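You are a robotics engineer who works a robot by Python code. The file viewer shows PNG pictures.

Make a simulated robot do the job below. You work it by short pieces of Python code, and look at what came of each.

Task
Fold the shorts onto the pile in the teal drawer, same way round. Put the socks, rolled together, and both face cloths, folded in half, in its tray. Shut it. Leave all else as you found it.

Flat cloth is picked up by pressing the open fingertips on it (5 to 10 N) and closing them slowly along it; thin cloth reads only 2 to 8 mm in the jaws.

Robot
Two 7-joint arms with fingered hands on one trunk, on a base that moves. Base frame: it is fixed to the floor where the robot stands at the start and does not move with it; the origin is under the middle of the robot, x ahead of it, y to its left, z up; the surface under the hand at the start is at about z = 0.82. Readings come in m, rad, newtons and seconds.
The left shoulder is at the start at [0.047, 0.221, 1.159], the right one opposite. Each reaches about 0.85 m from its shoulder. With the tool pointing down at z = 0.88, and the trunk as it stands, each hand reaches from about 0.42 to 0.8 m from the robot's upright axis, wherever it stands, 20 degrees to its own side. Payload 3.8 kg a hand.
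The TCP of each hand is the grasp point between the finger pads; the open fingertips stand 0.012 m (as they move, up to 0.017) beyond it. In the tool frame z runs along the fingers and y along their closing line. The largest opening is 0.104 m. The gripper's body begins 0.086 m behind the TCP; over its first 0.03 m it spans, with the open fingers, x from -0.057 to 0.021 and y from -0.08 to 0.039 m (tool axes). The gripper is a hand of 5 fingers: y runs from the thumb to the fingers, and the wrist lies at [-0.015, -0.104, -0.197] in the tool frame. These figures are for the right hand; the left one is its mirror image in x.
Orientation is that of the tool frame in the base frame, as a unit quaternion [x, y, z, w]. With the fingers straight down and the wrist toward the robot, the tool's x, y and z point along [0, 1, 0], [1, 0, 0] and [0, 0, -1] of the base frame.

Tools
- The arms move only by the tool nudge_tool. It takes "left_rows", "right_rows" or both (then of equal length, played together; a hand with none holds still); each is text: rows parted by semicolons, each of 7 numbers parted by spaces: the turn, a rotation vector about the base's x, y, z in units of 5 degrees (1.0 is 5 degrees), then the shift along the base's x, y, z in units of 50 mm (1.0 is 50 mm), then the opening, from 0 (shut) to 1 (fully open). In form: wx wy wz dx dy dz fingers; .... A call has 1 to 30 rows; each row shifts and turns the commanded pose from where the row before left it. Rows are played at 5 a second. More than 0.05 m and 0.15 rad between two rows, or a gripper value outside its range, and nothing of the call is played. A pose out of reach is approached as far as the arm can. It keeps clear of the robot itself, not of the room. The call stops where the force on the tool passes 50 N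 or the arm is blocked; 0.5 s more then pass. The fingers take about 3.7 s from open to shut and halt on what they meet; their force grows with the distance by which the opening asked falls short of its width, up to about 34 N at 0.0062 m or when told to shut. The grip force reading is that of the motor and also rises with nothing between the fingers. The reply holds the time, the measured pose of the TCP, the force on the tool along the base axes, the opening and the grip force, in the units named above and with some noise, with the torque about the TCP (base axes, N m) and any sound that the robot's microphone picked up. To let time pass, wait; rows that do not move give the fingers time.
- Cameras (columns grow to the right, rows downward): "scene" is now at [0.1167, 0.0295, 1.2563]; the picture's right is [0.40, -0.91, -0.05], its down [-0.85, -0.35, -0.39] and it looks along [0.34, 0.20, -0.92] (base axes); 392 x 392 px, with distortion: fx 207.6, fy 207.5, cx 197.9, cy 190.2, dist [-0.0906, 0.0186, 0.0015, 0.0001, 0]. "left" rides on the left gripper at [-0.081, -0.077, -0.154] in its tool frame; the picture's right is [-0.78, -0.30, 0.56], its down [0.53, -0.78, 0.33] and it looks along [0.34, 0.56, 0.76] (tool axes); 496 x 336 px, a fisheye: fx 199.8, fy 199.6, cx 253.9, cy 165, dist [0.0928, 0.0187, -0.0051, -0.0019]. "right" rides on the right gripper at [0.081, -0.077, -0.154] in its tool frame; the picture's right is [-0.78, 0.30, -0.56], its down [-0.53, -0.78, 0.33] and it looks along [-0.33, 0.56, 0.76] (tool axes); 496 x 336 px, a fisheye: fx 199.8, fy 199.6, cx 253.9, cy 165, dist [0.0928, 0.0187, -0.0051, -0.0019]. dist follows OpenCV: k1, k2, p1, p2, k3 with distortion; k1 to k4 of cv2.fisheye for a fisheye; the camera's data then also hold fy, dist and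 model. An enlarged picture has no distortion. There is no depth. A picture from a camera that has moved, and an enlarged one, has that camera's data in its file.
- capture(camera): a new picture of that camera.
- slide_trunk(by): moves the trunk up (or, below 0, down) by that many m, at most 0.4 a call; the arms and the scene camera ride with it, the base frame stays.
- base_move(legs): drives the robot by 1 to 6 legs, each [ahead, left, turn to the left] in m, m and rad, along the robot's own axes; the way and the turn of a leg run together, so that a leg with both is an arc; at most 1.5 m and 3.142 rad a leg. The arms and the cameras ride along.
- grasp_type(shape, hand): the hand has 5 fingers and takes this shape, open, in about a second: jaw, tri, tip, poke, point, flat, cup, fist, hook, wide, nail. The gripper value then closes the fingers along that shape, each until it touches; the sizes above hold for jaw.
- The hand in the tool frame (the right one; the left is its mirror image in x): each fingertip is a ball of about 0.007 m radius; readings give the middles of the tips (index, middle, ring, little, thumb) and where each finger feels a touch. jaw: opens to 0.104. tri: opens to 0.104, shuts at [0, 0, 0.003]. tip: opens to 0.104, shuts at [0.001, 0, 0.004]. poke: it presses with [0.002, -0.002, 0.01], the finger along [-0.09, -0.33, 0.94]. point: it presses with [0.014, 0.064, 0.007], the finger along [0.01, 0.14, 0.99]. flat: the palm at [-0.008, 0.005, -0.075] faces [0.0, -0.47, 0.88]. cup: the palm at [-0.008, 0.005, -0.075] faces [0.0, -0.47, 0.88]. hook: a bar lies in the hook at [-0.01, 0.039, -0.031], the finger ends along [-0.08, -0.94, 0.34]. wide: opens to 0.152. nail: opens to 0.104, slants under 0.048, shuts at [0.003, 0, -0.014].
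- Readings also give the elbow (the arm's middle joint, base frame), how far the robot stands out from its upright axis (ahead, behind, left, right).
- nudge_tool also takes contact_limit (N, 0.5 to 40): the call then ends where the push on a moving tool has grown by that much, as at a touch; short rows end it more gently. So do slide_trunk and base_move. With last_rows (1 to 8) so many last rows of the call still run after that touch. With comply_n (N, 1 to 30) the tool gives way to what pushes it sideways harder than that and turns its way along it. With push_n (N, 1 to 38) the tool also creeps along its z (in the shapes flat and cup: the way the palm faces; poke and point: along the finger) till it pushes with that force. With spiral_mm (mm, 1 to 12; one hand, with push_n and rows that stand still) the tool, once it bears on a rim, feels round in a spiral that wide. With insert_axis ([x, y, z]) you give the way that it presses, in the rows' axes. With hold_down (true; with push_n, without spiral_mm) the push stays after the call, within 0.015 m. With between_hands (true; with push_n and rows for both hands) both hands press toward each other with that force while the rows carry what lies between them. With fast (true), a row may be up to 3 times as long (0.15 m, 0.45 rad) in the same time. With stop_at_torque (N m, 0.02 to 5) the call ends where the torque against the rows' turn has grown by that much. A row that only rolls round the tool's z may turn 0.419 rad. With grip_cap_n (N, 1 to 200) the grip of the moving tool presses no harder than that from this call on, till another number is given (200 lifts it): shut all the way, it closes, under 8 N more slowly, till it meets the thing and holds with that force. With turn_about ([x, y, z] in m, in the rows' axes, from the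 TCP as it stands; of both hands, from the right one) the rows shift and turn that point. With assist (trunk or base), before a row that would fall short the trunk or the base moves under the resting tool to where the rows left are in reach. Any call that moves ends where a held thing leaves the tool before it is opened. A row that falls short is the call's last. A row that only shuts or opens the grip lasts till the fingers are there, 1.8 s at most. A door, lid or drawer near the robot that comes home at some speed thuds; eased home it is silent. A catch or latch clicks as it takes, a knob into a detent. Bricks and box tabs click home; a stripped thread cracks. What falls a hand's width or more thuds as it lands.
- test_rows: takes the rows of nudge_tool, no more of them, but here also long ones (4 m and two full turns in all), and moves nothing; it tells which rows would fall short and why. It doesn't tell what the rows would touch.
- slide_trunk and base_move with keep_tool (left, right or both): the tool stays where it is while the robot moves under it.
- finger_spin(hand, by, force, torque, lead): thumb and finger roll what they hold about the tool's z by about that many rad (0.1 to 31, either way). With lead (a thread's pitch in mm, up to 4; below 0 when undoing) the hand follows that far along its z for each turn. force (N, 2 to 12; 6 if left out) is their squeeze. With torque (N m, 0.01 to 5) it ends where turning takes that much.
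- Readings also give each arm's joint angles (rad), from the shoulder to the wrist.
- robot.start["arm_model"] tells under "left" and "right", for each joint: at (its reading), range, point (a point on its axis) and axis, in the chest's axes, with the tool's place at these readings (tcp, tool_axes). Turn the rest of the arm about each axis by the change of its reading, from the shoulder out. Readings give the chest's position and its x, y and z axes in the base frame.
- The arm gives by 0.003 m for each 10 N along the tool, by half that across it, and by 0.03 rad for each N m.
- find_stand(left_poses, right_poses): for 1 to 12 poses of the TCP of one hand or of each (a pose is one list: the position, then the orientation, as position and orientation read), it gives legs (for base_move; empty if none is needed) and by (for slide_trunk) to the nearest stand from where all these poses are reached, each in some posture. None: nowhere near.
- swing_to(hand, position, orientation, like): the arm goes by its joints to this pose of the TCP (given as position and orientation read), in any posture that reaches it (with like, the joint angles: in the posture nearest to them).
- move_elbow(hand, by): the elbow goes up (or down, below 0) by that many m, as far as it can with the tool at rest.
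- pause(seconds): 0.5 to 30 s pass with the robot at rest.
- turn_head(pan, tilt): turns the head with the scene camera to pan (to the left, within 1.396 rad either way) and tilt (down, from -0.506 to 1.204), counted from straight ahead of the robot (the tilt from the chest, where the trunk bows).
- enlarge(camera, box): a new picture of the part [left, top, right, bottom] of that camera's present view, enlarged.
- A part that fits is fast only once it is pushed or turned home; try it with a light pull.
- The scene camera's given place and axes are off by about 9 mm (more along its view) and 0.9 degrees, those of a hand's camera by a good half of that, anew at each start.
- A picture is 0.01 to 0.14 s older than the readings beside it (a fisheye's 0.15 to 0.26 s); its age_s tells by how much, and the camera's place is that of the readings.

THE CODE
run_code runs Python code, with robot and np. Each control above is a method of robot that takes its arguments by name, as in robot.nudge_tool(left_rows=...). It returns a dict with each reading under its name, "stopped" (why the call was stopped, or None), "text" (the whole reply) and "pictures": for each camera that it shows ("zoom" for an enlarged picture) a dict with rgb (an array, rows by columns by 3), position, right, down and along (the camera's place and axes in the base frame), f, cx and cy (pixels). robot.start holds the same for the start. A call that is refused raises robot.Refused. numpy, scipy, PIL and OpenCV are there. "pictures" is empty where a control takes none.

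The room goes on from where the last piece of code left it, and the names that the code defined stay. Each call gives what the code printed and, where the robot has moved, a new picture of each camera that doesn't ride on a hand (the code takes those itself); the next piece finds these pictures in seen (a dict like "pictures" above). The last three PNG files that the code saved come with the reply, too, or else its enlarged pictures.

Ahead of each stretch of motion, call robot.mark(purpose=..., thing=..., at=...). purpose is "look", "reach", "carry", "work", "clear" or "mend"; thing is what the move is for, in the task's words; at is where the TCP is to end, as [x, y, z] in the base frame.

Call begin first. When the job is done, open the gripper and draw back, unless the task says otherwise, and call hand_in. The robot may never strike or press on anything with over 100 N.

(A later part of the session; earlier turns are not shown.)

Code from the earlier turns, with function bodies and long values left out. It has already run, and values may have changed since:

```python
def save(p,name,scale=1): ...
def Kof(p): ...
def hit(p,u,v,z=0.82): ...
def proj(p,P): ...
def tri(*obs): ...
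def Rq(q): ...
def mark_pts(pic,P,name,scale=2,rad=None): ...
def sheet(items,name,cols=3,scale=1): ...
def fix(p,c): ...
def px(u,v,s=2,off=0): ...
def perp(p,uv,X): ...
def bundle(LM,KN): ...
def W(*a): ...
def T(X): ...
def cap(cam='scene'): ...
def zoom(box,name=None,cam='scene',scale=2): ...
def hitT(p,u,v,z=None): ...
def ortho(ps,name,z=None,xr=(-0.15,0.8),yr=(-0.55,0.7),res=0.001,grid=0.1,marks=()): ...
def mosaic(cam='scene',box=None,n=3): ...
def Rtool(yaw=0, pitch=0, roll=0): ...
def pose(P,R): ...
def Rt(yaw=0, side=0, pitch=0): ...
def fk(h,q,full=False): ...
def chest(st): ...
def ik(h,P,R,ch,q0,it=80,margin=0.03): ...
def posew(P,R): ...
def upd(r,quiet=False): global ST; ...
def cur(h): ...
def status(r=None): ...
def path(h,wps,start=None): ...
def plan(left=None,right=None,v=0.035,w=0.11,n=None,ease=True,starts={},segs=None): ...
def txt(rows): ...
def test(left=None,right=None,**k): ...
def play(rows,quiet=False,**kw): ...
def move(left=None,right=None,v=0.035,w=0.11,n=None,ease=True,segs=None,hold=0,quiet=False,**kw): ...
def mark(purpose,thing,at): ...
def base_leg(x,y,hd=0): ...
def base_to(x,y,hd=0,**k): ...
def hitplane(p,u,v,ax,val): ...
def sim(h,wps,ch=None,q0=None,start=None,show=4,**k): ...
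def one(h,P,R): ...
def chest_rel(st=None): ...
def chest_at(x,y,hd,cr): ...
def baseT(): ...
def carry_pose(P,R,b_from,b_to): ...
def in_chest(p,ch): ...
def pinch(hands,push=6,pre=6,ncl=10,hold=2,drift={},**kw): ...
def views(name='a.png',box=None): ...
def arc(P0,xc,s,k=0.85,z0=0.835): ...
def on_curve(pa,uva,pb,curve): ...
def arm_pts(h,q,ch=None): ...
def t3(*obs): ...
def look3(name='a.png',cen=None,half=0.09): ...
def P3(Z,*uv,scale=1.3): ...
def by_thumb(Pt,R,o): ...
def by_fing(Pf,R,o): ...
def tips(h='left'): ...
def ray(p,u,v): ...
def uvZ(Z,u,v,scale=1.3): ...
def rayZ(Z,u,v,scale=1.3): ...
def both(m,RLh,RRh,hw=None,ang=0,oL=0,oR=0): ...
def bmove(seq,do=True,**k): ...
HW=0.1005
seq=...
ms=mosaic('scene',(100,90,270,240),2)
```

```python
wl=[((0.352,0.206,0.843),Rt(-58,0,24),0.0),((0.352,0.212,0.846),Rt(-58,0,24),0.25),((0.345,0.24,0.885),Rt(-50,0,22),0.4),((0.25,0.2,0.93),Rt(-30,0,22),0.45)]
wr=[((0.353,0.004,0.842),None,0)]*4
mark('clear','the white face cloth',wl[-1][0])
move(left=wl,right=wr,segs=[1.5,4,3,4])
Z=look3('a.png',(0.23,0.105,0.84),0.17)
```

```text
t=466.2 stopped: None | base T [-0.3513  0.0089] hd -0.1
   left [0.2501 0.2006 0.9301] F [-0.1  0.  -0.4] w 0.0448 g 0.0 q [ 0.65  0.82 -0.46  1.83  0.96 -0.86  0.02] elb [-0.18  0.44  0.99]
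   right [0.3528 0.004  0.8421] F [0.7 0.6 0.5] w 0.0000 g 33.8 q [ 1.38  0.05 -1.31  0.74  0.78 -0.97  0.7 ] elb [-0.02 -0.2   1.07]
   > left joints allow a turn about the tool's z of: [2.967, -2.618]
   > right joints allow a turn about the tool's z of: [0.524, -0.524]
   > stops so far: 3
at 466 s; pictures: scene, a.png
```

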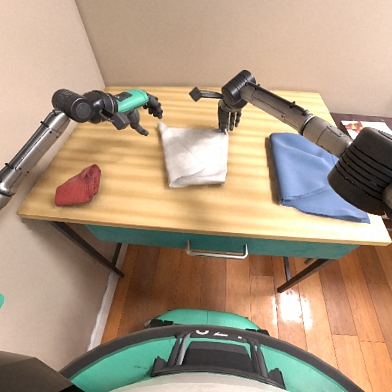

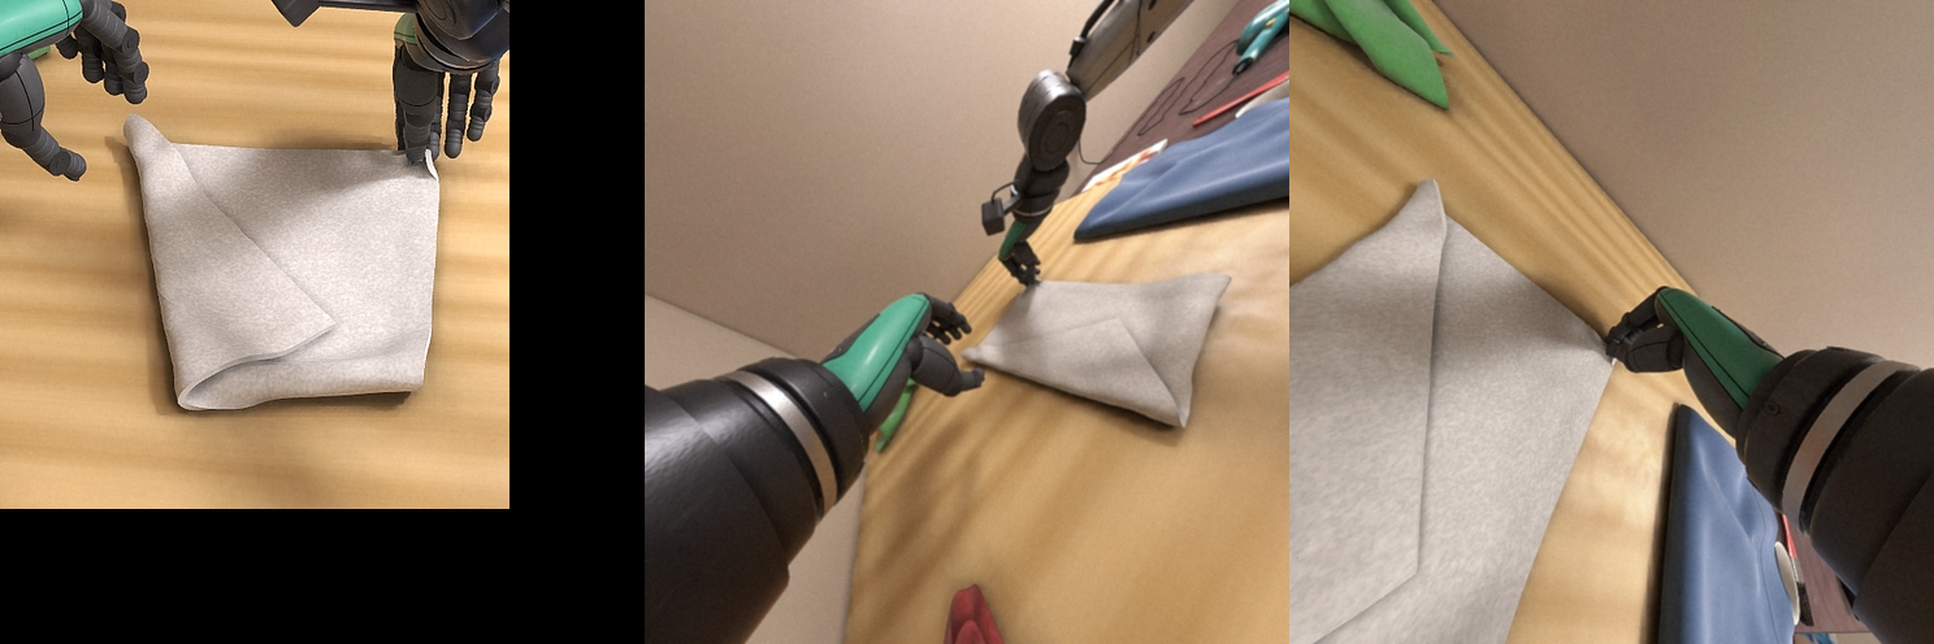

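```python
print('D',P3(Z,(335,326),(1122,319),(1416,577)))
print('loop',P3(Z,(183,403),(1184,427)))
print('C',P3(Z,(423,388),(1231,275)))
print('A',P3(Z,(130,117),(964,352),(1430,181)))
Z2=look3('a.png',(0.14,0.09,0.835),0.09)
```

```text
D (array([0.1802, 0.0483, 0.8323]), [0.0022, 0.0053, 0.0041])
loop (array([0.1036, 0.1353, 0.843 ]), [0.0014, 0.0014])
C (array([ 0.1206, -0.008 ,  0.8533]), [0.0012, 0.0012])
A (array([0.3658, 0.2172, 0.8521]), [0.0031, 0.0057, 0.0038])
at 466 s; pictures: a.png
```

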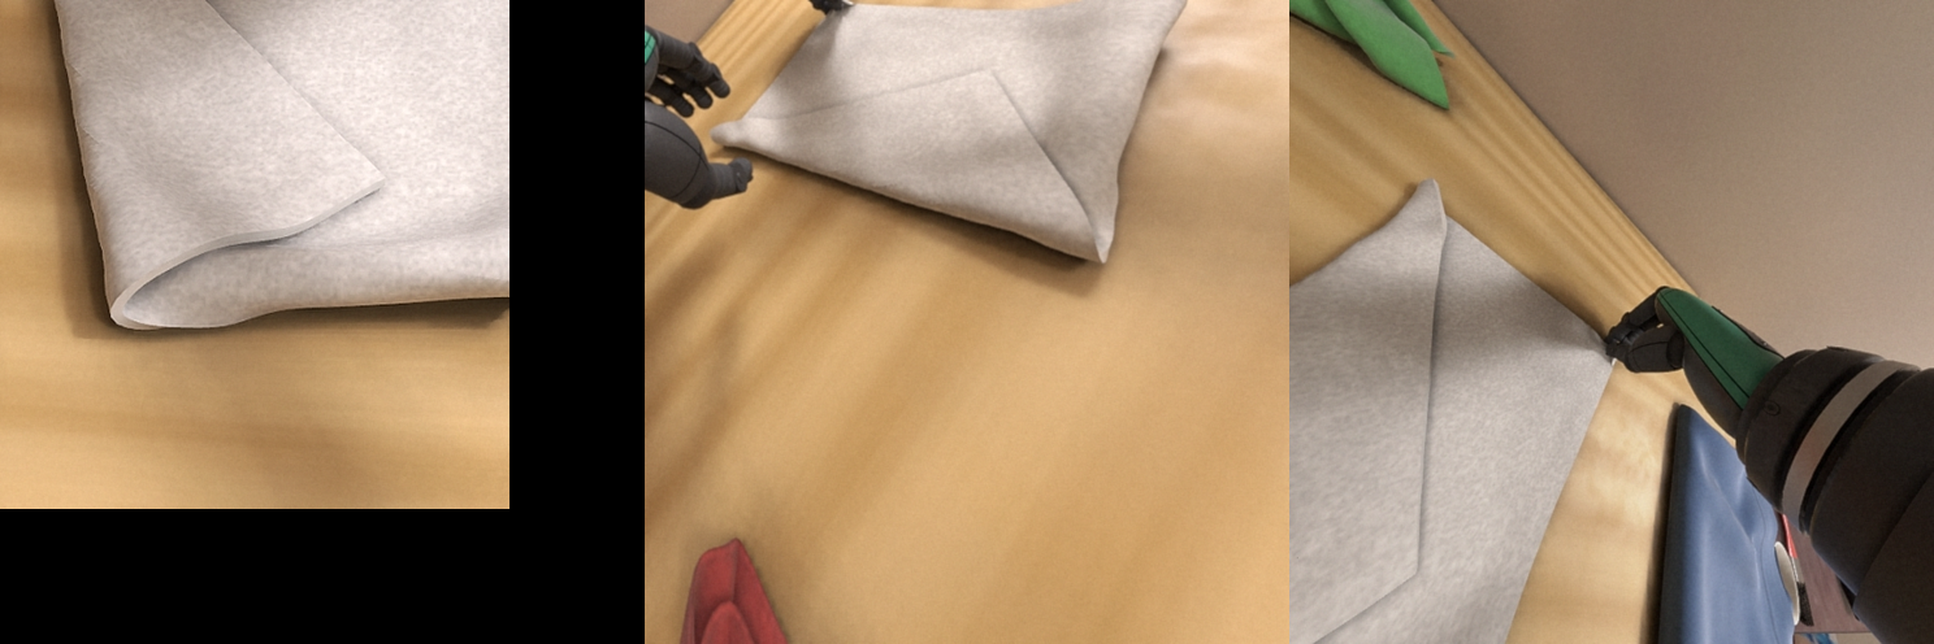

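```python
upd(robot.move_elbow(hand='left',by=-0.06),quiet=True)
RP=Rt(55,0,30); LB=Rt(-35,0,-4)
wr=[((0.356,0.003,0.845),None,0.22),((0.36,0.0,0.885),Rt(10,0,5),0.3),((0.26,-0.005,0.90),Rt(35,0,20),0.1),((0.195,0.002,0.85),RP,0)]
wl=[((0.24,0.19,0.93),Rt(-31,0,18),0.3),((0.22,0.16,0.925),Rt(-33,0,10),0.15),((0.19,0.11,0.90),LB,0),((0.178,0.082,0.856),LB,0)]
sg=[3.5,3,5,4]
sim('left',wl,show=5,segs=sg); t=test(left=wl,right=wr,segs=sg)
if 'every row' in t['text']:
    mark('work','the white face cloth',(0.125,0.26,0.835))
    move(left=wl,right=wr,segs=sg)
    r=move(right=[((0.195,0.002,0.826),None,0)],n=6,ease=False,contact_limit=3,quiet=True)
    r=move(left=[((0.178,0.082,0.829),None,0)],n=7,ease=False,contact_limit=1.5)
tips('left')
Z=look3('a.png',(0.17,0.08,0.835),0.12)
```

```text
0 [0.25   0.2007 0.9299] e 0.000 [ 0.52  0.53 -0.18  1.82  0.84 -1.06 -0.19] elb [-0.18  0.38  0.94]
5 [0.2348 0.1829 0.9293] e 0.000 [ 0.59  0.53 -0.25  1.84  0.82 -1.2  -0.13] elb [-0.16  0.37  0.94]
10 [0.2011 0.1299 0.9133] e 0.000 [ 0.72  0.46 -0.43  1.83  0.73 -1.45 -0.  ] elb [-0.13  0.35  0.95]
15 [0.1805 0.0892 0.8716] e 0.000 [ 0.71  0.39 -0.55  1.79  0.64 -1.48  0.06] elb [-0.13  0.33  0.94]
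17 [0.178 0.082 0.856] e 0.000 [ 0.69  0.38 -0.57  1.78  0.62 -1.45  0.07] elb [-0.14  0.33  0.94]
17 rows: every row is in reach
left fingertips at the last pose, as now bent (base frame): [[0.52, 0.254, 0.85], [0.528, 0.269, 0.85], [0.536, 0.284, 0.853], [0.547, 0.296, 0.866], [0.47, 0.289, 0.856]]
right fingertips at the last pose, as now bent (base frame): [[0.52, 0.207, 0.849], [0.534, 0.195, 0.847], [0.546, 0.184, 0.85], [0.559, 0.173, 0.862], [0.522, 0.197, 0.847]]
t=471.1 stopped: None | base T [-0.3513  0.0089] hd -0.1
   left [0.1779 0.0822 0.8555] F [0.  0.2 0.1] w 0.0000 g 3.2 q [ 0.7   0.38 -0.58  1.78  0.62 -1.45  0.07] elb [-0.13  0.33  0.94]
   right [0.1955 0.0026 0.8495] F [0.8 0.6 0. ] w 0.0000 g 11.3 q [ 1.34  0.81 -1.67  1.72  1.15 -0.09  0.11] elb [-0.1  -0.4   1.08]
   > left joints allow a turn about the tool's z of: [2.094, -1.745]
   > right joints allow a turn about the tool's z of: [0.0, 0.0]
   > stops so far: 3
t=474.8 stopped: stopped in row 7 (left hand): the force on the tool changed by as much as was asked; the commanded pose now lies on the row's line, as far along as the tool got | base T [-0.3513  0.0089] hd -0.1
   left [0.1784 0.0813 0.8373] F [-0.6  0.1  1.6] w 0.0000 g 33.9 q [ 0.67  0.38 -0.59  1.76  0.61 -1.4   0.06] elb [-0.14  0.33  0.93]
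   right [0.1943 0.0026 0.832 ] F [0.4 0.6 0.2] w 0.0000 g 33.8 q [ 1.31  0.79 -1.68  1.69  1.14 -0.06  0.1 ] elb [-0.1  -0.4   1.07]
   > left joints allow a turn about the tool's z of: [2.094, -1.745]
   > stops so far: 3
   > stopped in row 7 (left hand): the force on the tool changed by as much as was asked; the commanded pose now lies on the row's line, as far along as the tool got
index [0.1741 0.0775 0.8354] middle [0.1892 0.0892 0.8334] thumb [0.1824 0.0821 0.8384]
at 475 s; pictures: scene, a.png
```

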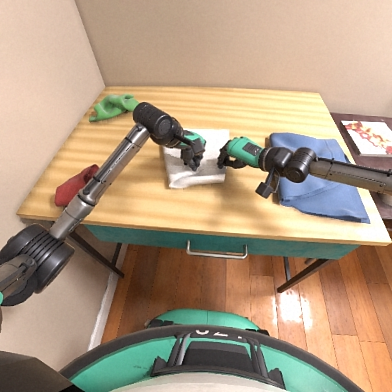

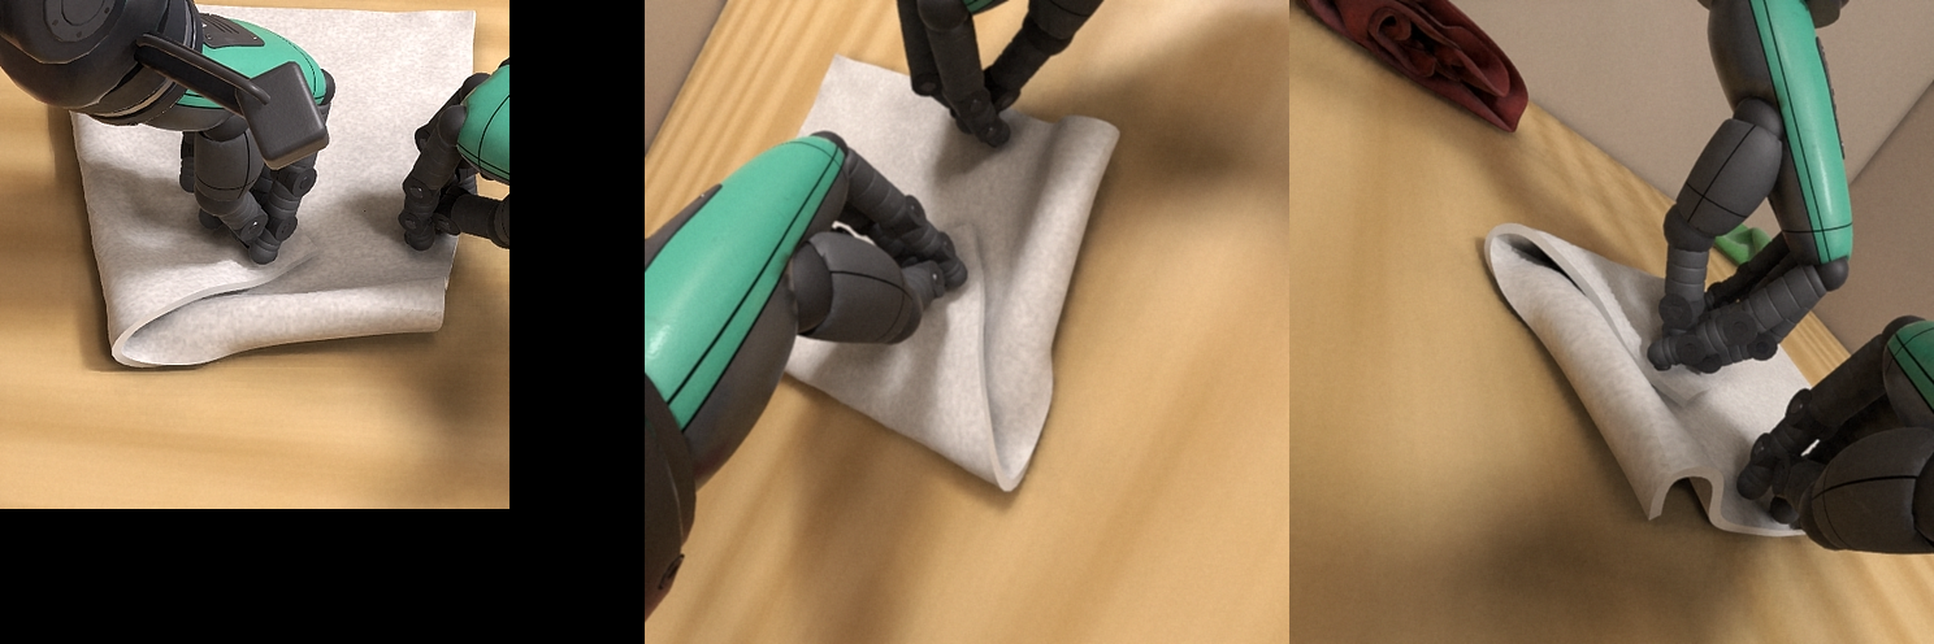

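```python
wl=[((0.176,0.088,0.8372),LB,0),((0.135,0.26,0.8372),Rt(-25,0,-4),0),((0.132,0.285,0.86),Rt(-22,0,-2),0.0)]
wr=[((0.1943,0.0026,0.8298),None,0)]*3
sg=[1.5,11,2.5]
sim('left',wl,show=5,segs=sg); t=test(left=wl,right=wr,segs=sg)
if 'every row' in t['text']:
    move(left=wl,right=wr,segs=sg)
Z=look3('a.png',(0.2,0.13,0.835),0.17)
```

```text
0 [0.1784 0.0813 0.8373] e 0.000 [ 0.67  0.38 -0.59  1.76  0.61 -1.4   0.06] elb [-0.14  0.33  0.93]
5 [0.1671 0.119  0.8372] e 0.000 [ 0.6   0.47 -0.52  1.84  0.63 -1.4   0.07] elb [-0.16  0.35  0.93]
10 [0.1456 0.2059 0.8372] e 0.000 [ 0.43  0.66 -0.34  1.96  0.75 -1.37  0.05] elb [-0.21  0.4   0.94]
15 [0.1331 0.2744 0.8464] e 0.000 [ 0.28  0.79 -0.15  2.01  0.85 -1.32  0.03] elb [-0.24  0.44  0.96]
17 [0.132 0.285 0.86 ] e 0.000 [ 0.26  0.81 -0.1   2.03  0.87 -1.32  0.04] elb [-0.25  0.44  0.96]
17 rows: every row is in reach
left fingertips at the last pose, as now bent (base frame): [[0.425, 0.465, 0.857], [0.436, 0.479, 0.856], [0.435, 0.498, 0.859], [0.442, 0.512, 0.872], [0.433, 0.473, 0.861]]
right fingertips at the last pose, as now bent (base frame): [[0.518, 0.202, 0.829], [0.532, 0.19, 0.828], [0.546, 0.184, 0.83], [0.557, 0.173, 0.842], [0.528, 0.204, 0.841]]
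t=480.6 stopped: None | base T [-0.3513  0.0089] hd -0.1
   left [0.1315 0.2852 0.8597] F [-0.2  0.2  0.1] w 0.0000 g 3.0 q [ 0.26  0.81 -0.1   2.03  0.87 -1.33  0.04] elb [-0.25  0.44  0.96]
   right [0.1945 0.0027 0.8304] F [0.6 0.5 0.9] w 0.0000 g 33.9 q [ 1.31  0.79 -1.68  1.68  1.14 -0.06  0.1 ] elb [-0.1  -0.4   1.07]
   > left joints allow a turn about the tool's z of: [3.142, -1.396]
   > right joints allow a turn about the tool's z of: [0.0, 0.0]
   > stops so far: 3
at 481 s; pictures: scene, a.png
```

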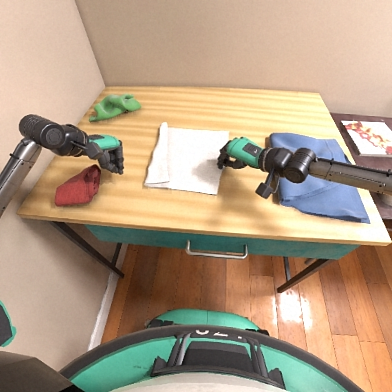

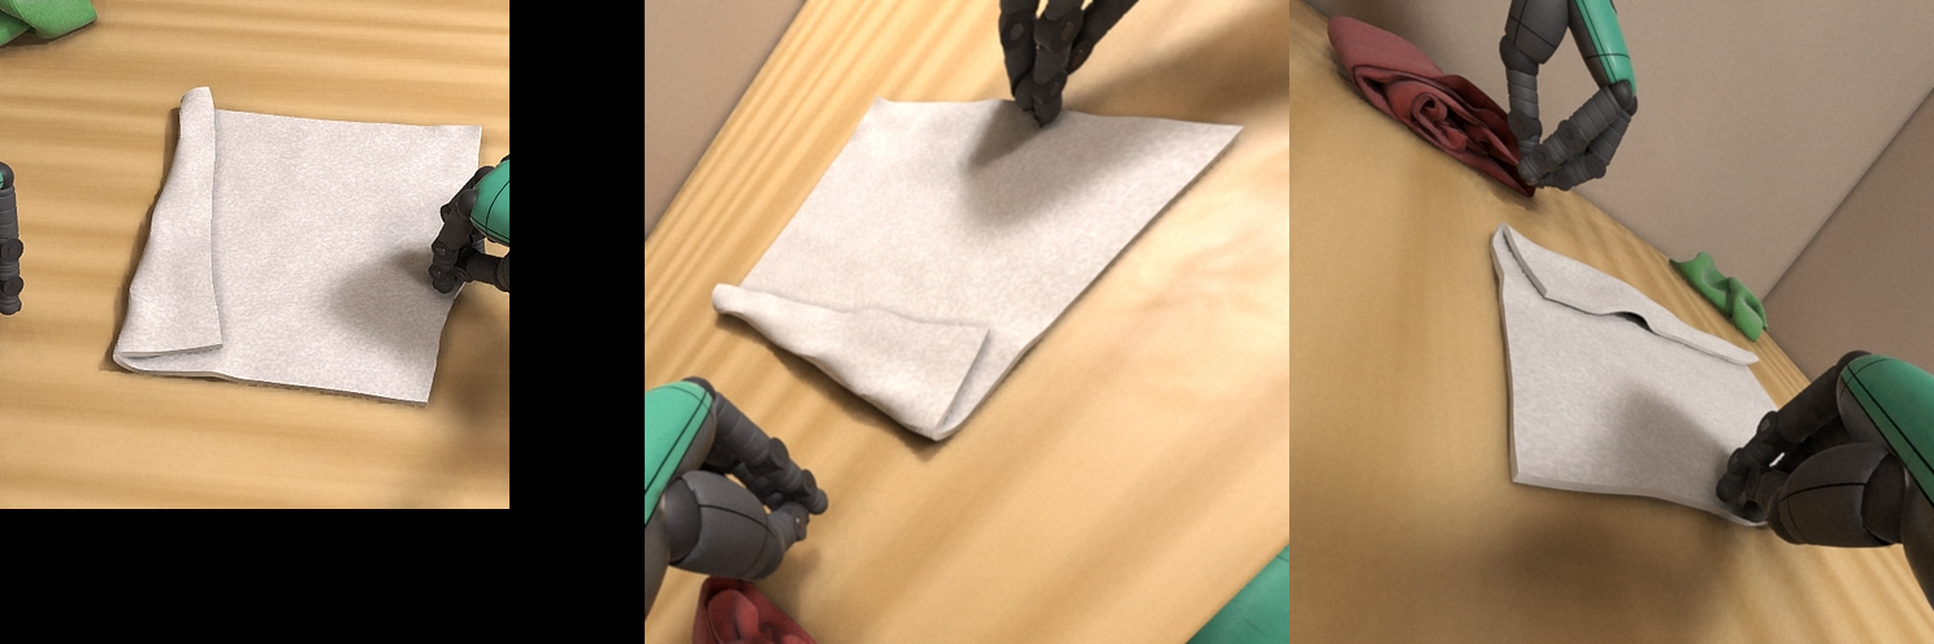

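```python
def top(name='b.png',xr=(0.0,0.5),yr=(-0.1,0.4),z=0.825,res=0.0005):
    p=cap(); c=np.array([[x,y,z] for x in xr for y in yr]); uv=proj(p,W(c)); l,t_=uv.min(0)-5; r_,b_=uv.max(0)+5
    ms=mosaic('scene',(int(max(l,0)),int(max(t_,0)),int(min(r_,392)),int(min(b_,392))),3); return ortho(ms,name,z=z,xr=xr,yr=yr,res=res,grid=0.05)
top()
print('D',P3(Z,(220,345),(989,329),(1547,298)),'C',P3(Z,(427,402),(1243,127),(1517,482)),'loop',P3(Z,(116,355),(938,438),(1504,227)),'A',P3(Z,(200,88),(714,292),(1756,358)),'B',P3(Z,(481,127),(878,98)))
```

```text
D (array([0.1256, 0.1438, 0.8312]), [0.003, 0.0007, 0.0035]) C (array([0.0944, 0.0116, 0.8267]), [0.0037, 0.0005, 0.0033]) loop (array([0.1085, 0.2079, 0.8349]), [0.004, 0.0018, 0.0024]) A (array([0.3785, 0.2073, 0.8395]), [0.0029, 0.001, 0.0032]) B (array([ 0.3564, -0.0187,  0.8317]), [0.0012, 0.0012])
at 483 s; pictures: b.png
```

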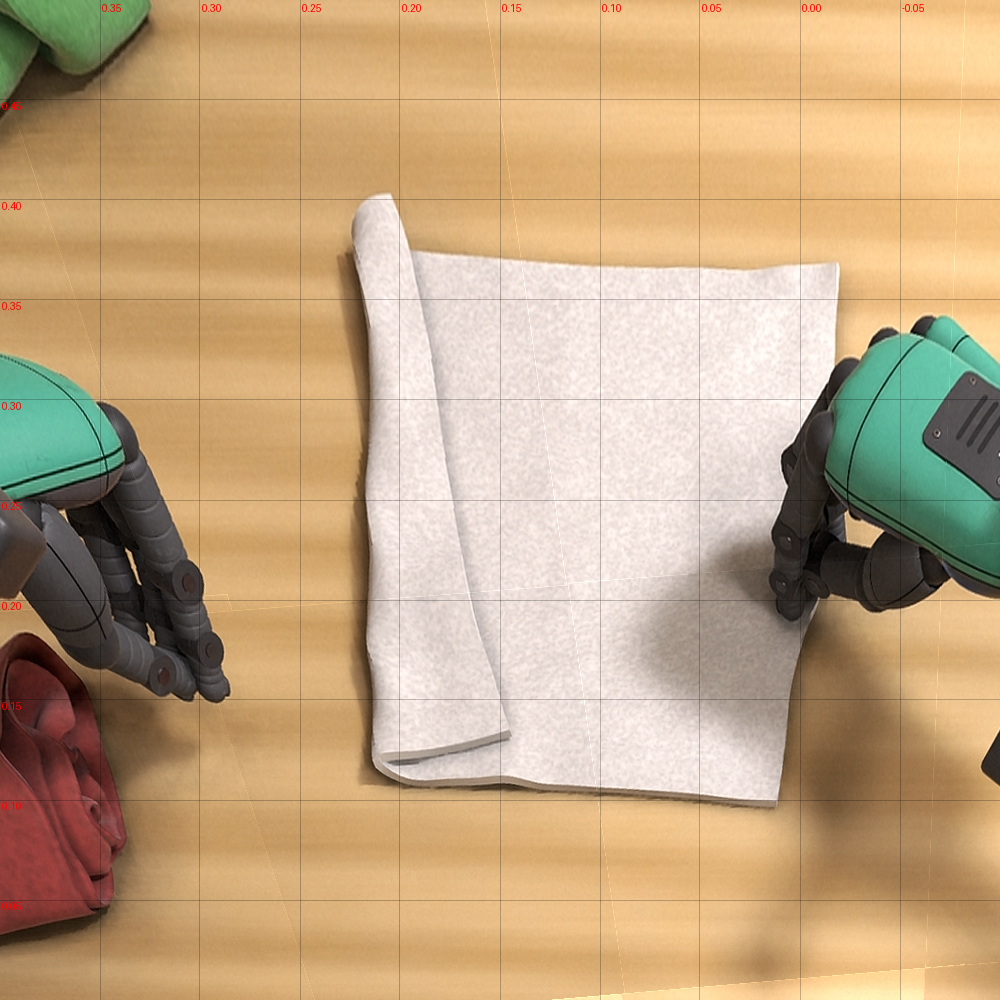

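```python
LK=Rt(-70,0,-17)
wl=[((0.16,0.235,0.885),Rt(-48,0,-10),0.3),by_fing((0.178,0.135,0.852),LK,0.52)]
wr=[((0.1945,0.0027,0.8285),None,0)]*2
sim('left',wl+[by_fing((0.178,0.135,0.83),LK,0.52),by_fing((0.178,0.29,0.83),LK,0.52)],show=5)
t=test(left=wl,right=wr,segs=[5,5])
if 'every row' in t['text']:
    mark('work','the white face cloth',(0.178,0.32,0.845))
    move(left=wl,right=wr,segs=[5,5],quiet=True)
    r=move(left=[by_fing((0.178,0.135,0.824),LK,0.52)],n=7,ease=False,contact_limit=1.5)
    tips()
    P=cur('left')[0]
    if r['stopped']:
        move(left=[(P+[0,0.15,0],LK,0.52),(P+[0,0.165,0.025],LK,0.52)],segs=[10,2])
Z=look3('a.png',(0.23,0.15,0.835),0.17)
```

```text
0 [0.1315 0.2852 0.8597] e 0.000 [ 0.26  0.81 -0.1   2.03  0.87 -1.33  0.04] elb [-0.25  0.44  0.96]
5 [0.1598 0.2358 0.885 ] e 0.000 [ 0.69  0.71 -0.38  1.78  1.06 -1.55 -0.33] elb [-0.16  0.41  0.98]
10 [0.1672 0.1664 0.8428] e 0.000 [ 0.85  0.53 -0.63  1.57  1.03 -1.61 -0.62] elb [-0.11  0.36  0.98]
15 [0.1672 0.3198 0.8428] e 0.000 [ 0.78  0.77 -0.46  1.48  1.2  -1.6  -0.91] elb [-0.15  0.43  1.  ]
12 rows: every row is in reach
left fingertips at the last pose, as now bent (base frame): [[0.47, 0.35, 0.86], [0.489, 0.357, 0.86], [0.503, 0.365, 0.863], [0.519, 0.366, 0.875], [0.479, 0.358, 0.865]]
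right fingertips at the last pose, as now bent (base frame): [[0.518, 0.202, 0.827], [0.532, 0.19, 0.826], [0.546, 0.184, 0.828], [0.557, 0.173, 0.84], [0.528, 0.204, 0.839]]
t=489.6 stopped: stopped in row 7 (left hand): the force on the tool changed by as much as was asked; the commanded pose now lies on the row's line, as far along as the tool got | base T [-0.3513  0.0089] hd -0.1
   left [0.167  0.1644 0.8435] F [-0.5  0.7  1.1] w 0.0529 g 0.1 q [ 0.85  0.52 -0.63  1.57  1.03 -1.61 -0.62] elb [-0.11  0.36  0.98]
   right [0.1944 0.0024 0.8301] F [1.  0.9 2. ] w 0.0000 g 33.5 q [ 1.31  0.79 -1.68  1.68  1.14 -0.06  0.1 ] elb [-0.1  -0.4   1.07]
   > left joints allow a turn about the tool's z of: [1.571, -2.443]
   > stops so far: 3
   > stopped in row 7 (left hand): the force on the tool changed by as much as was asked; the commanded pose now lies on the row's line, as far along as the tool got
index [0.1723 0.1322 0.8298] middle [0.1886 0.1385 0.8306] thumb [0.1558 0.1969 0.8505]
t=492.8 stopped: None | base T [-0.3513  0.0089] hd -0.1
   left [0.1671 0.3307 0.8683] F [-0.4  0.2 -0.1] w 0.0540 g 0.1 q [ 0.81  0.79 -0.44  1.49  1.22 -1.66 -0.91] elb [-0.15  0.43  1.01]
   right [0.1945 0.0025 0.83  ] F [0.8 0.7 2.3] w 0.0000 g 33.8 q [ 1.31  0.79 -1.68  1.68  1.14 -0.06  0.1 ] elb [-0.1  -0.4   1.07]
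   > left joints allow a turn about the tool's z of: [2.094, -4.538]
   > stops so far: 3
at 493 s; pictures: scene, a.png
```

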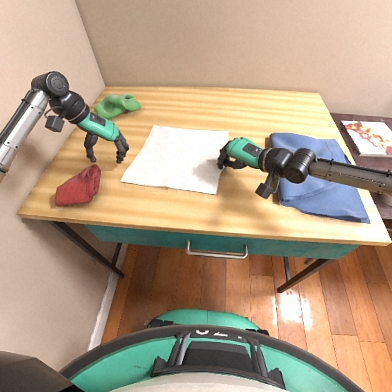

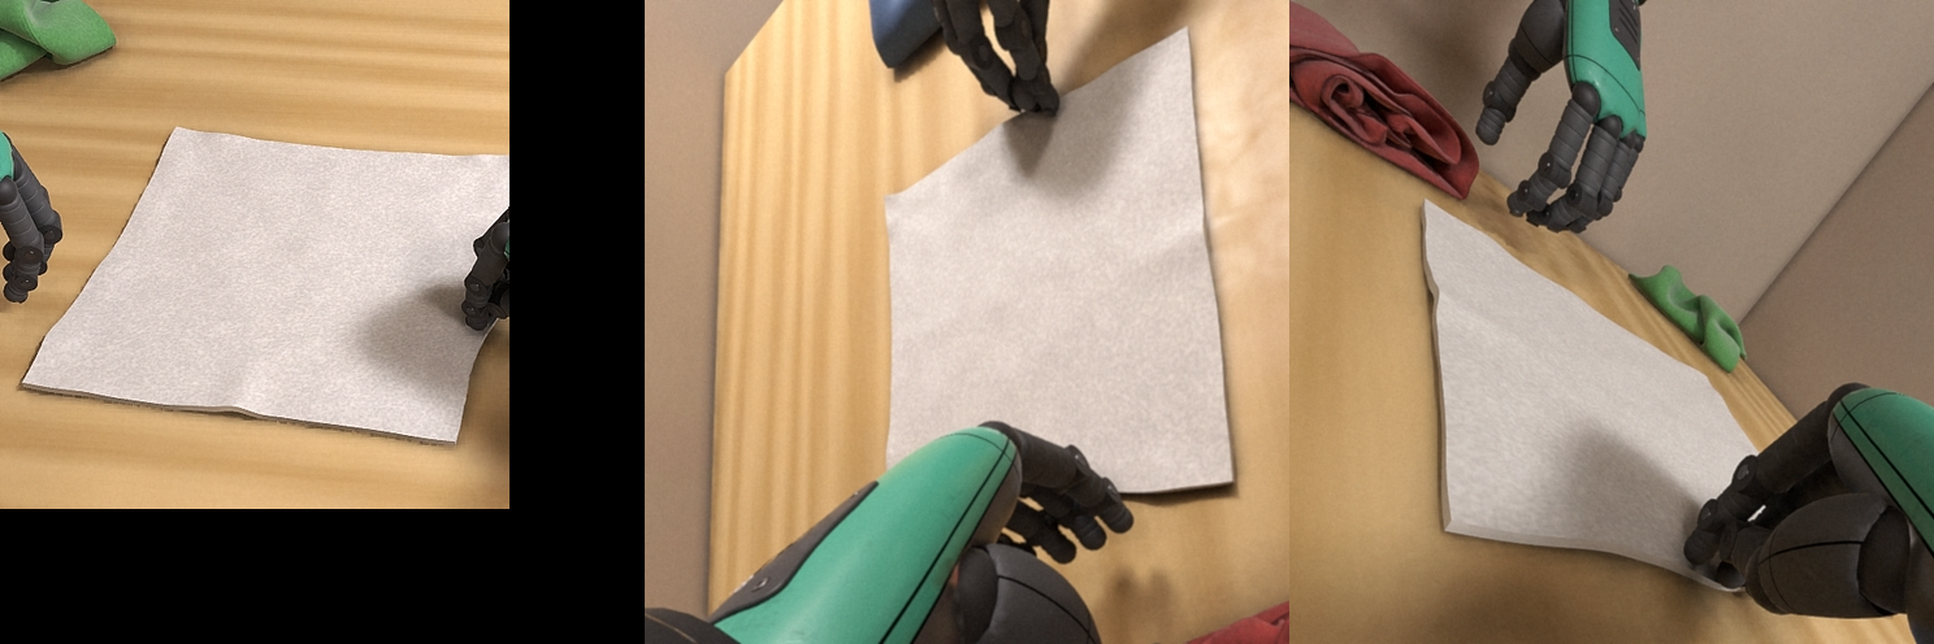

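```python
top()
print('D',P3(Z,(21,383),(1233,482),(1425,201)),'C',P3(Z,(455,441),(1187,27),(1447,530)),'B',hitT(*uvZ(Z,886,197),0.828))
```

```text
D (array([0.1182, 0.287 , 0.8268]), [0.0041, 0.0022, 0.0041]) C (array([0.0961, 0.0153, 0.8249]), [0.0042, 0.0011, 0.0037]) B [ 0.3601 -0.0194  0.828 ]
at 495 s; pictures: b.png
```

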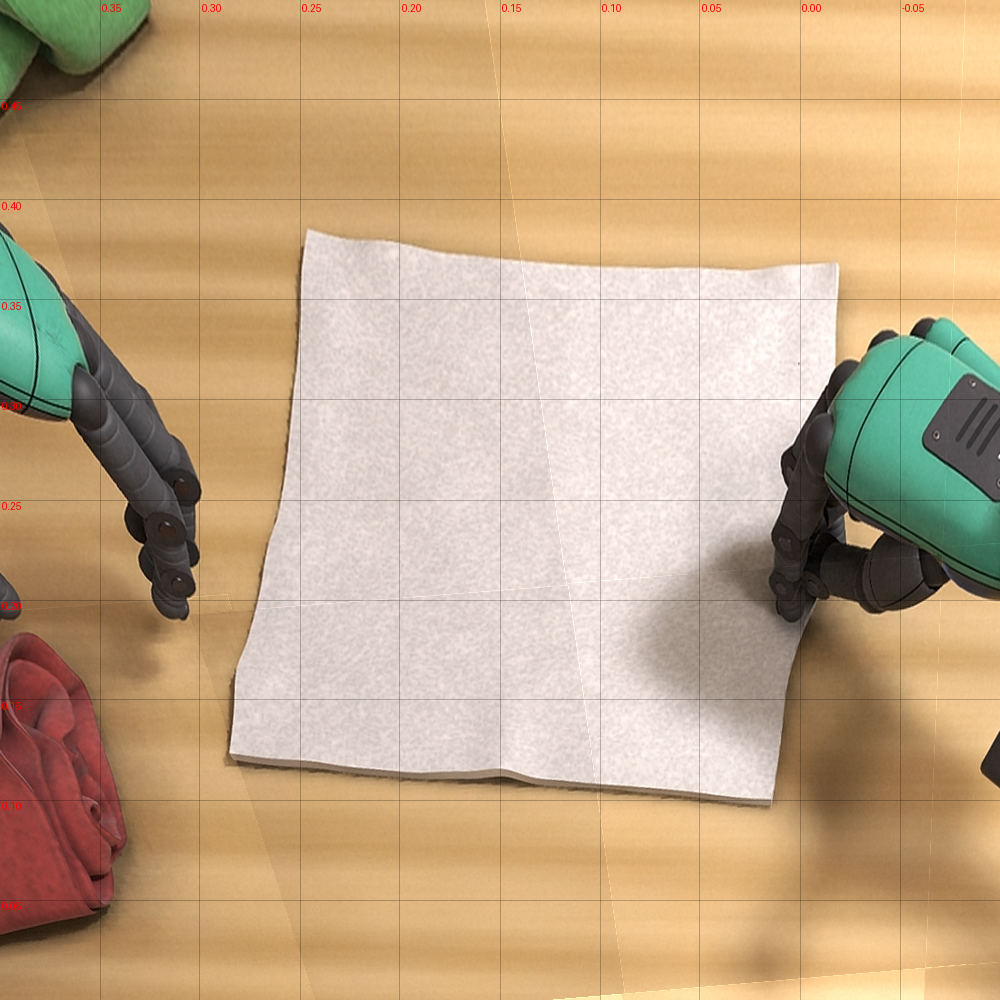

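```python
RLp=Rt(-16); RRp=Rt(7)
wl=[((0.21,0.28,0.885),Rt(-42,0,-8),0.42),((0.248,0.232,0.862),RLp,0.33)]
wr=[((0.205,0.005,0.875),Rt(38,0,18),0.15),((0.231,0.021,0.862),RRp,0.33)]
t=test(left=wl,right=wr)
if 'every row' in t['text']:
    mark('reach','the white face cloth',(0.248,0.232,0.835))
    move(left=wl,right=wr)
def handtops(name='b.png',xr=(0.05,0.45),yr=(-0.06,0.34),z=0.8245,res=0.0006):
    ims=[]
    for h in('left','right'):
        P=cur(h)[0]; ims.append(ortho(mosaic(h,(60,0,440,336),3),None,z=z,xr=xr,yr=yr,res=res,grid=0.05,marks=[P]))
    sheet(ims,name,2,1)
handtops()
```

```text
12 rows: every row is in reach
left fingertips at the last pose, as now bent (base frame): [[0.582, 0.419, 0.858], [0.585, 0.436, 0.858], [0.588, 0.453, 0.862], [0.593, 0.466, 0.874], [0.515, 0.436, 0.859]]
right fingertips at the last pose, as now bent (base frame): [[0.556, 0.226, 0.859], [0.557, 0.208, 0.86], [0.563, 0.194, 0.861], [0.568, 0.179, 0.873], [0.57, 0.221, 0.866]]
t=499.9 stopped: None | base T [-0.3513  0.0089] hd -0.1
   left [0.2481 0.2311 0.8622] F [-0.2  0.2  0.2] w 0.0342 g 0.1 q [ 0.71  0.58 -0.42  1.63  0.68 -1.29  0.13] elb [-0.14  0.38  0.96]
   right [0.2311 0.0218 0.8616] F [0.9 0.5 0.2] w 0.0353 g 0.0 q [ 1.17  0.33 -1.19  1.52  0.54 -1.33  0.96] elb [-0.05 -0.28  1.02]
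   > left joints allow a turn about the tool's z of: [1.571, -2.443]
   > right joints allow a turn about the tool's z of: [1.571, -1.745]
   > stops so far: 3
at 500 s; pictures: scene, b.png
```

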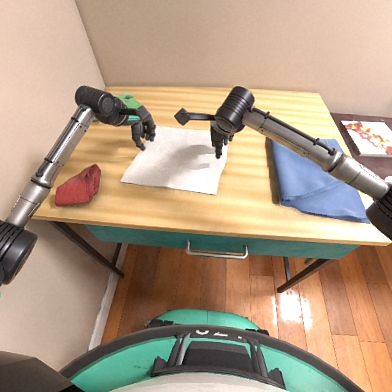

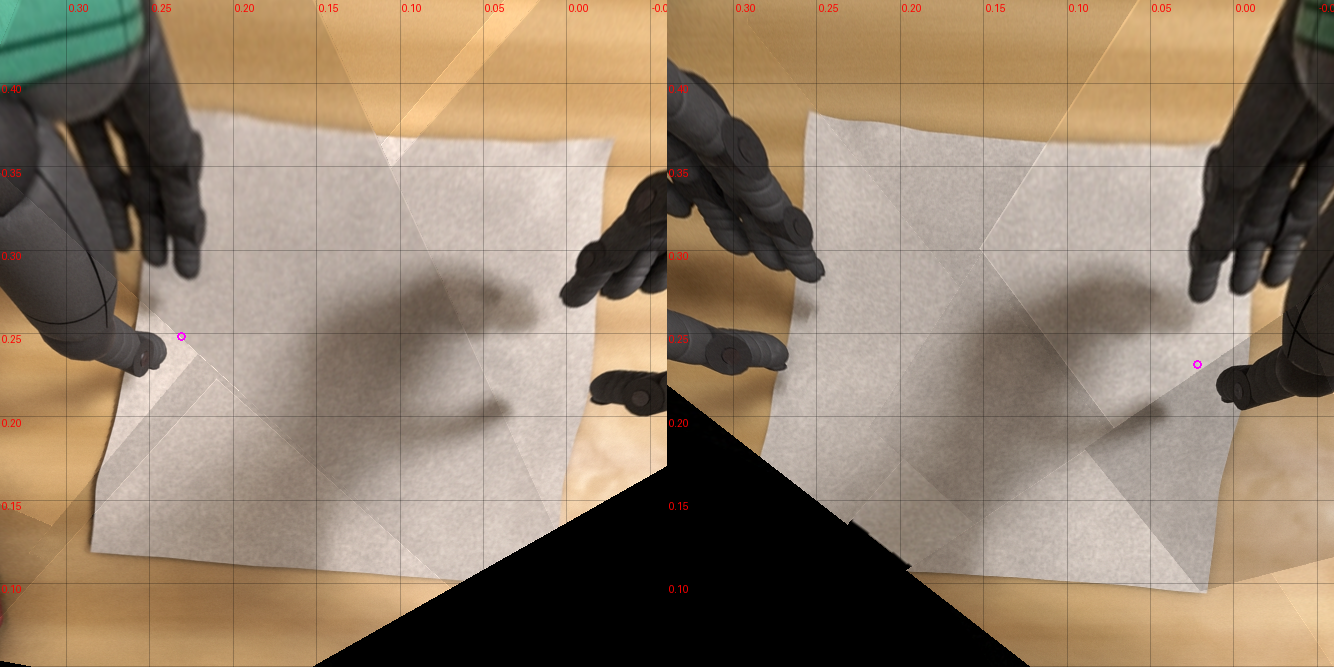

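```python
move(left=[((0.2485,0.232,0.846),None,0.33)],right=[((0.2295,0.021,0.846),None,0.33)],n=2,ease=False,quiet=True)
pinch(['left','right'],push=6,pre=5,ncl=8,hold=2)
tips('left'); tips('right')
Z=look3('a.png',(0.24,0.125,0.835),0.17)
```

```text
t=507.3 stopped: None | base T [-0.3513  0.0089] hd -0.1
   left [0.2489 0.2311 0.8327] F [-0.1 -0.2  6.8] w 0.0053 g 33.7 q [ 0.67  0.57 -0.43  1.59  0.66 -1.21  0.11] elb [-0.15  0.38  0.96]
   right [0.2287 0.0208 0.8312] F [1.  0.4 6.8] w 0.0045 g 33.8 q [ 1.12  0.33 -1.21  1.5   0.49 -1.27  0.97] elb [-0.06 -0.28  1.01]
   > left joints allow a turn about the tool's z of: [1.571, -2.443]
   > right joints allow a turn about the tool's z of: [1.571, -1.745]
   > stops so far: 3
index [0.2581 0.2228 0.8295] middle [0.258  0.2395 0.8311] thumb [0.2456 0.2307 0.8322]
index [0.239  0.0283 0.8271] middle [0.2382 0.0119 0.8288] thumb [0.2256 0.0215 0.8318]
at 507 s; pictures: scene, a.png
```

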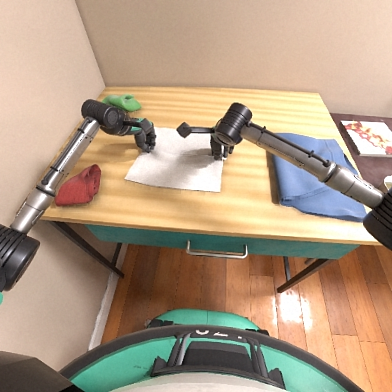

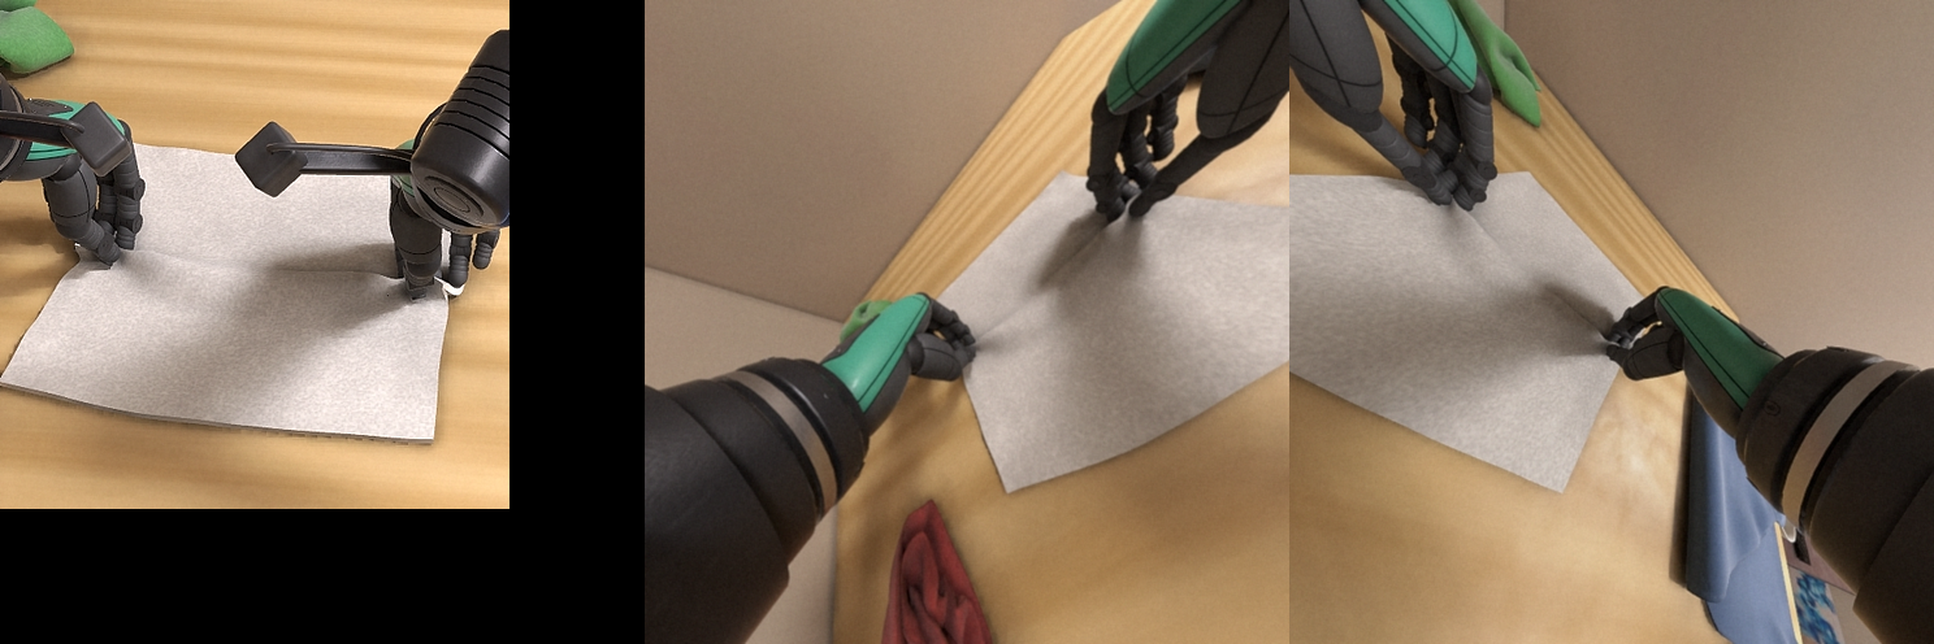

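```python
mark('work','the white face cloth',(0.24,0.232,1.0))
PL=cur('left')[0]; PR=cur('right')[0]; print(np.linalg.norm(PL-PR))
move(left=[(PL+[0,0,0.06],None,0)],right=[(PR+[0,0,0.0615],None,0)],v=0.015)
Z=look3('a.png',(0.24,0.125,0.85),0.17)
```

```text
0.21123950861522095
t=508.9 stopped: None | base T [-0.3513  0.0089] hd -0.1
   left [0.2483 0.2323 0.8886] F [-0.4  0.  -0.4] w 0.0025 g 33.9 q [ 0.75  0.58 -0.41  1.65  0.7  -1.35  0.14] elb [-0.14  0.38  0.97]
   right [0.2297 0.0206 0.8892] F [ 0.9  0.5 -0.2] w 0.0006 g 33.6 q [ 1.19  0.33 -1.14  1.56  0.56 -1.39  0.93] elb [-0.05 -0.28  1.03]
   > left joints allow a turn about the tool's z of: [1.745, -2.443]
   > right joints allow a turn about the tool's z of: [1.571, -1.92]
   > stops so far: 3
at 509 s; pictures: scene, a.png
```

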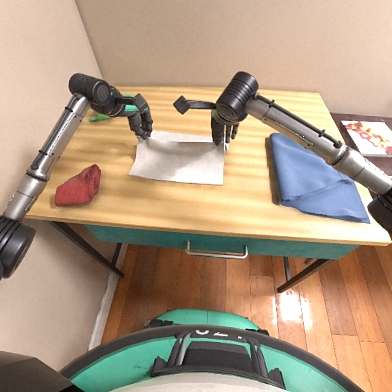

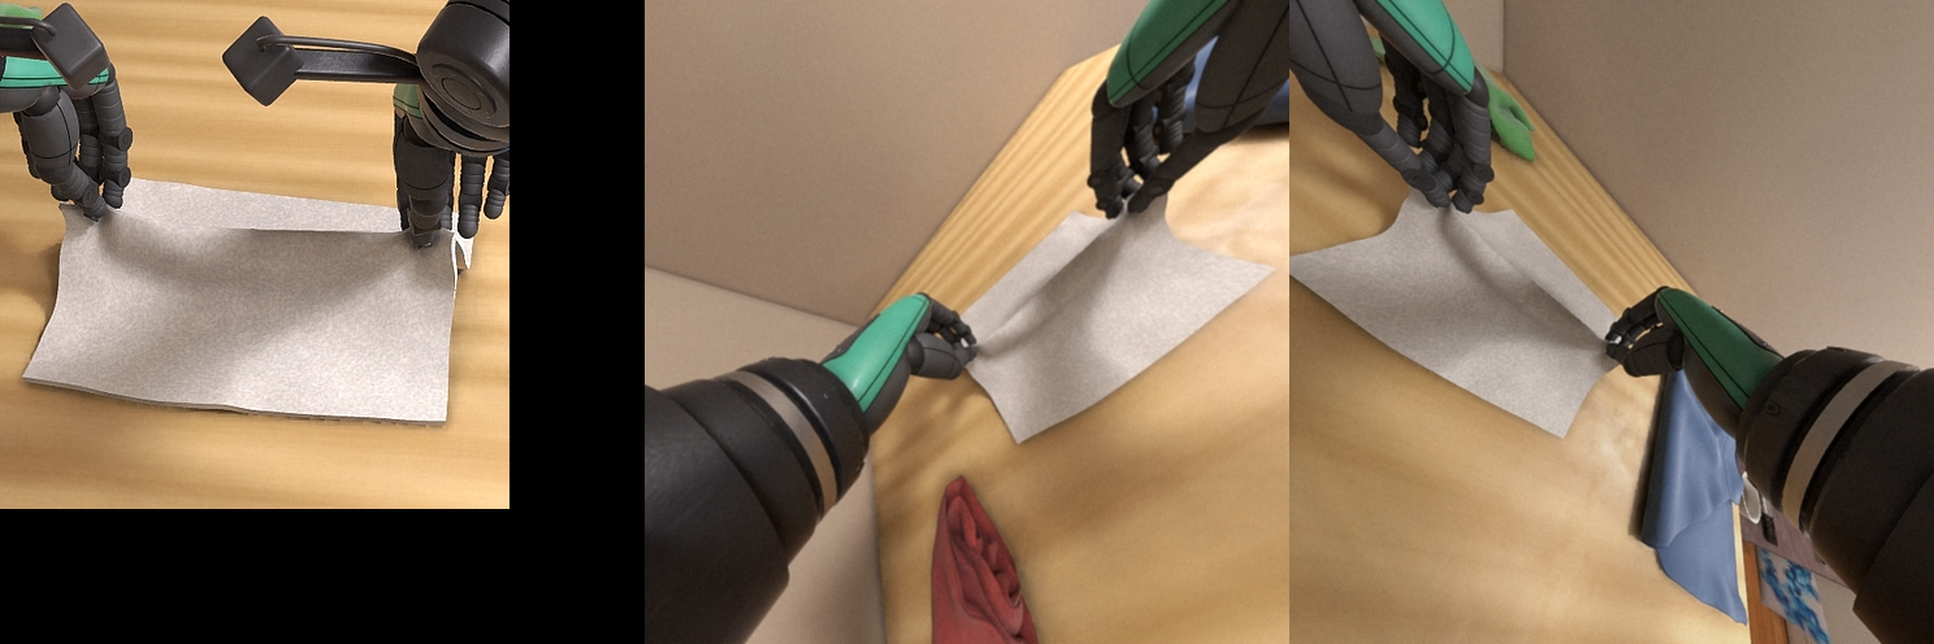

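```python
HW=0.107
seq=[both((0.24,0.13,0.95),Rt(-14,0,3),Rt(10,0,3),ang=-2),both((0.245,0.16,0.99),Rt(-12,0,6),Rt(13,0,6))]
mark('carry','the white face cloth',(0.0,0.245,0.85))
bmove(seq,v=0.025,quiet=True)
base_to(-0.48,-0.05,0)
Z=look3('a.png',(0.115,0.10,0.92),0.17)
```

```text
6 rows: every row is in reach
left fingertips at the last pose, as now bent (base frame): [[0.553, 0.458, 0.987], [0.548, 0.476, 0.989], [0.549, 0.492, 0.991], [0.551, 0.507, 1.003], [0.54, 0.464, 0.989]]
right fingertips at the last pose, as now bent (base frame): [[0.575, 0.263, 0.986], [0.577, 0.245, 0.987], [0.578, 0.227, 0.989], [0.583, 0.213, 1.003], [0.565, 0.253, 0.989]]
t=512.6 stopped: None | base T [-0.4871 -0.0467] hd -0.1
   left [0.1115 0.2091 0.9897] F [-0.4  0.1 -0.1] w 0.0025 g 34.0 q [ 0.82  0.66 -0.29  1.78  0.74 -1.46  0.19] elb [-0.27  0.35  1.  ]
   right [ 0.1116 -0.0057  0.9892] F [ 1.5  0.4 -0.2] w 0.0006 g 34.2 q [ 1.34  0.26 -1.09  1.55  0.61 -1.44  0.84] elb [-0.16 -0.32  1.07]
   > stops so far: 3
at 513 s; pictures: scene, a.png
```

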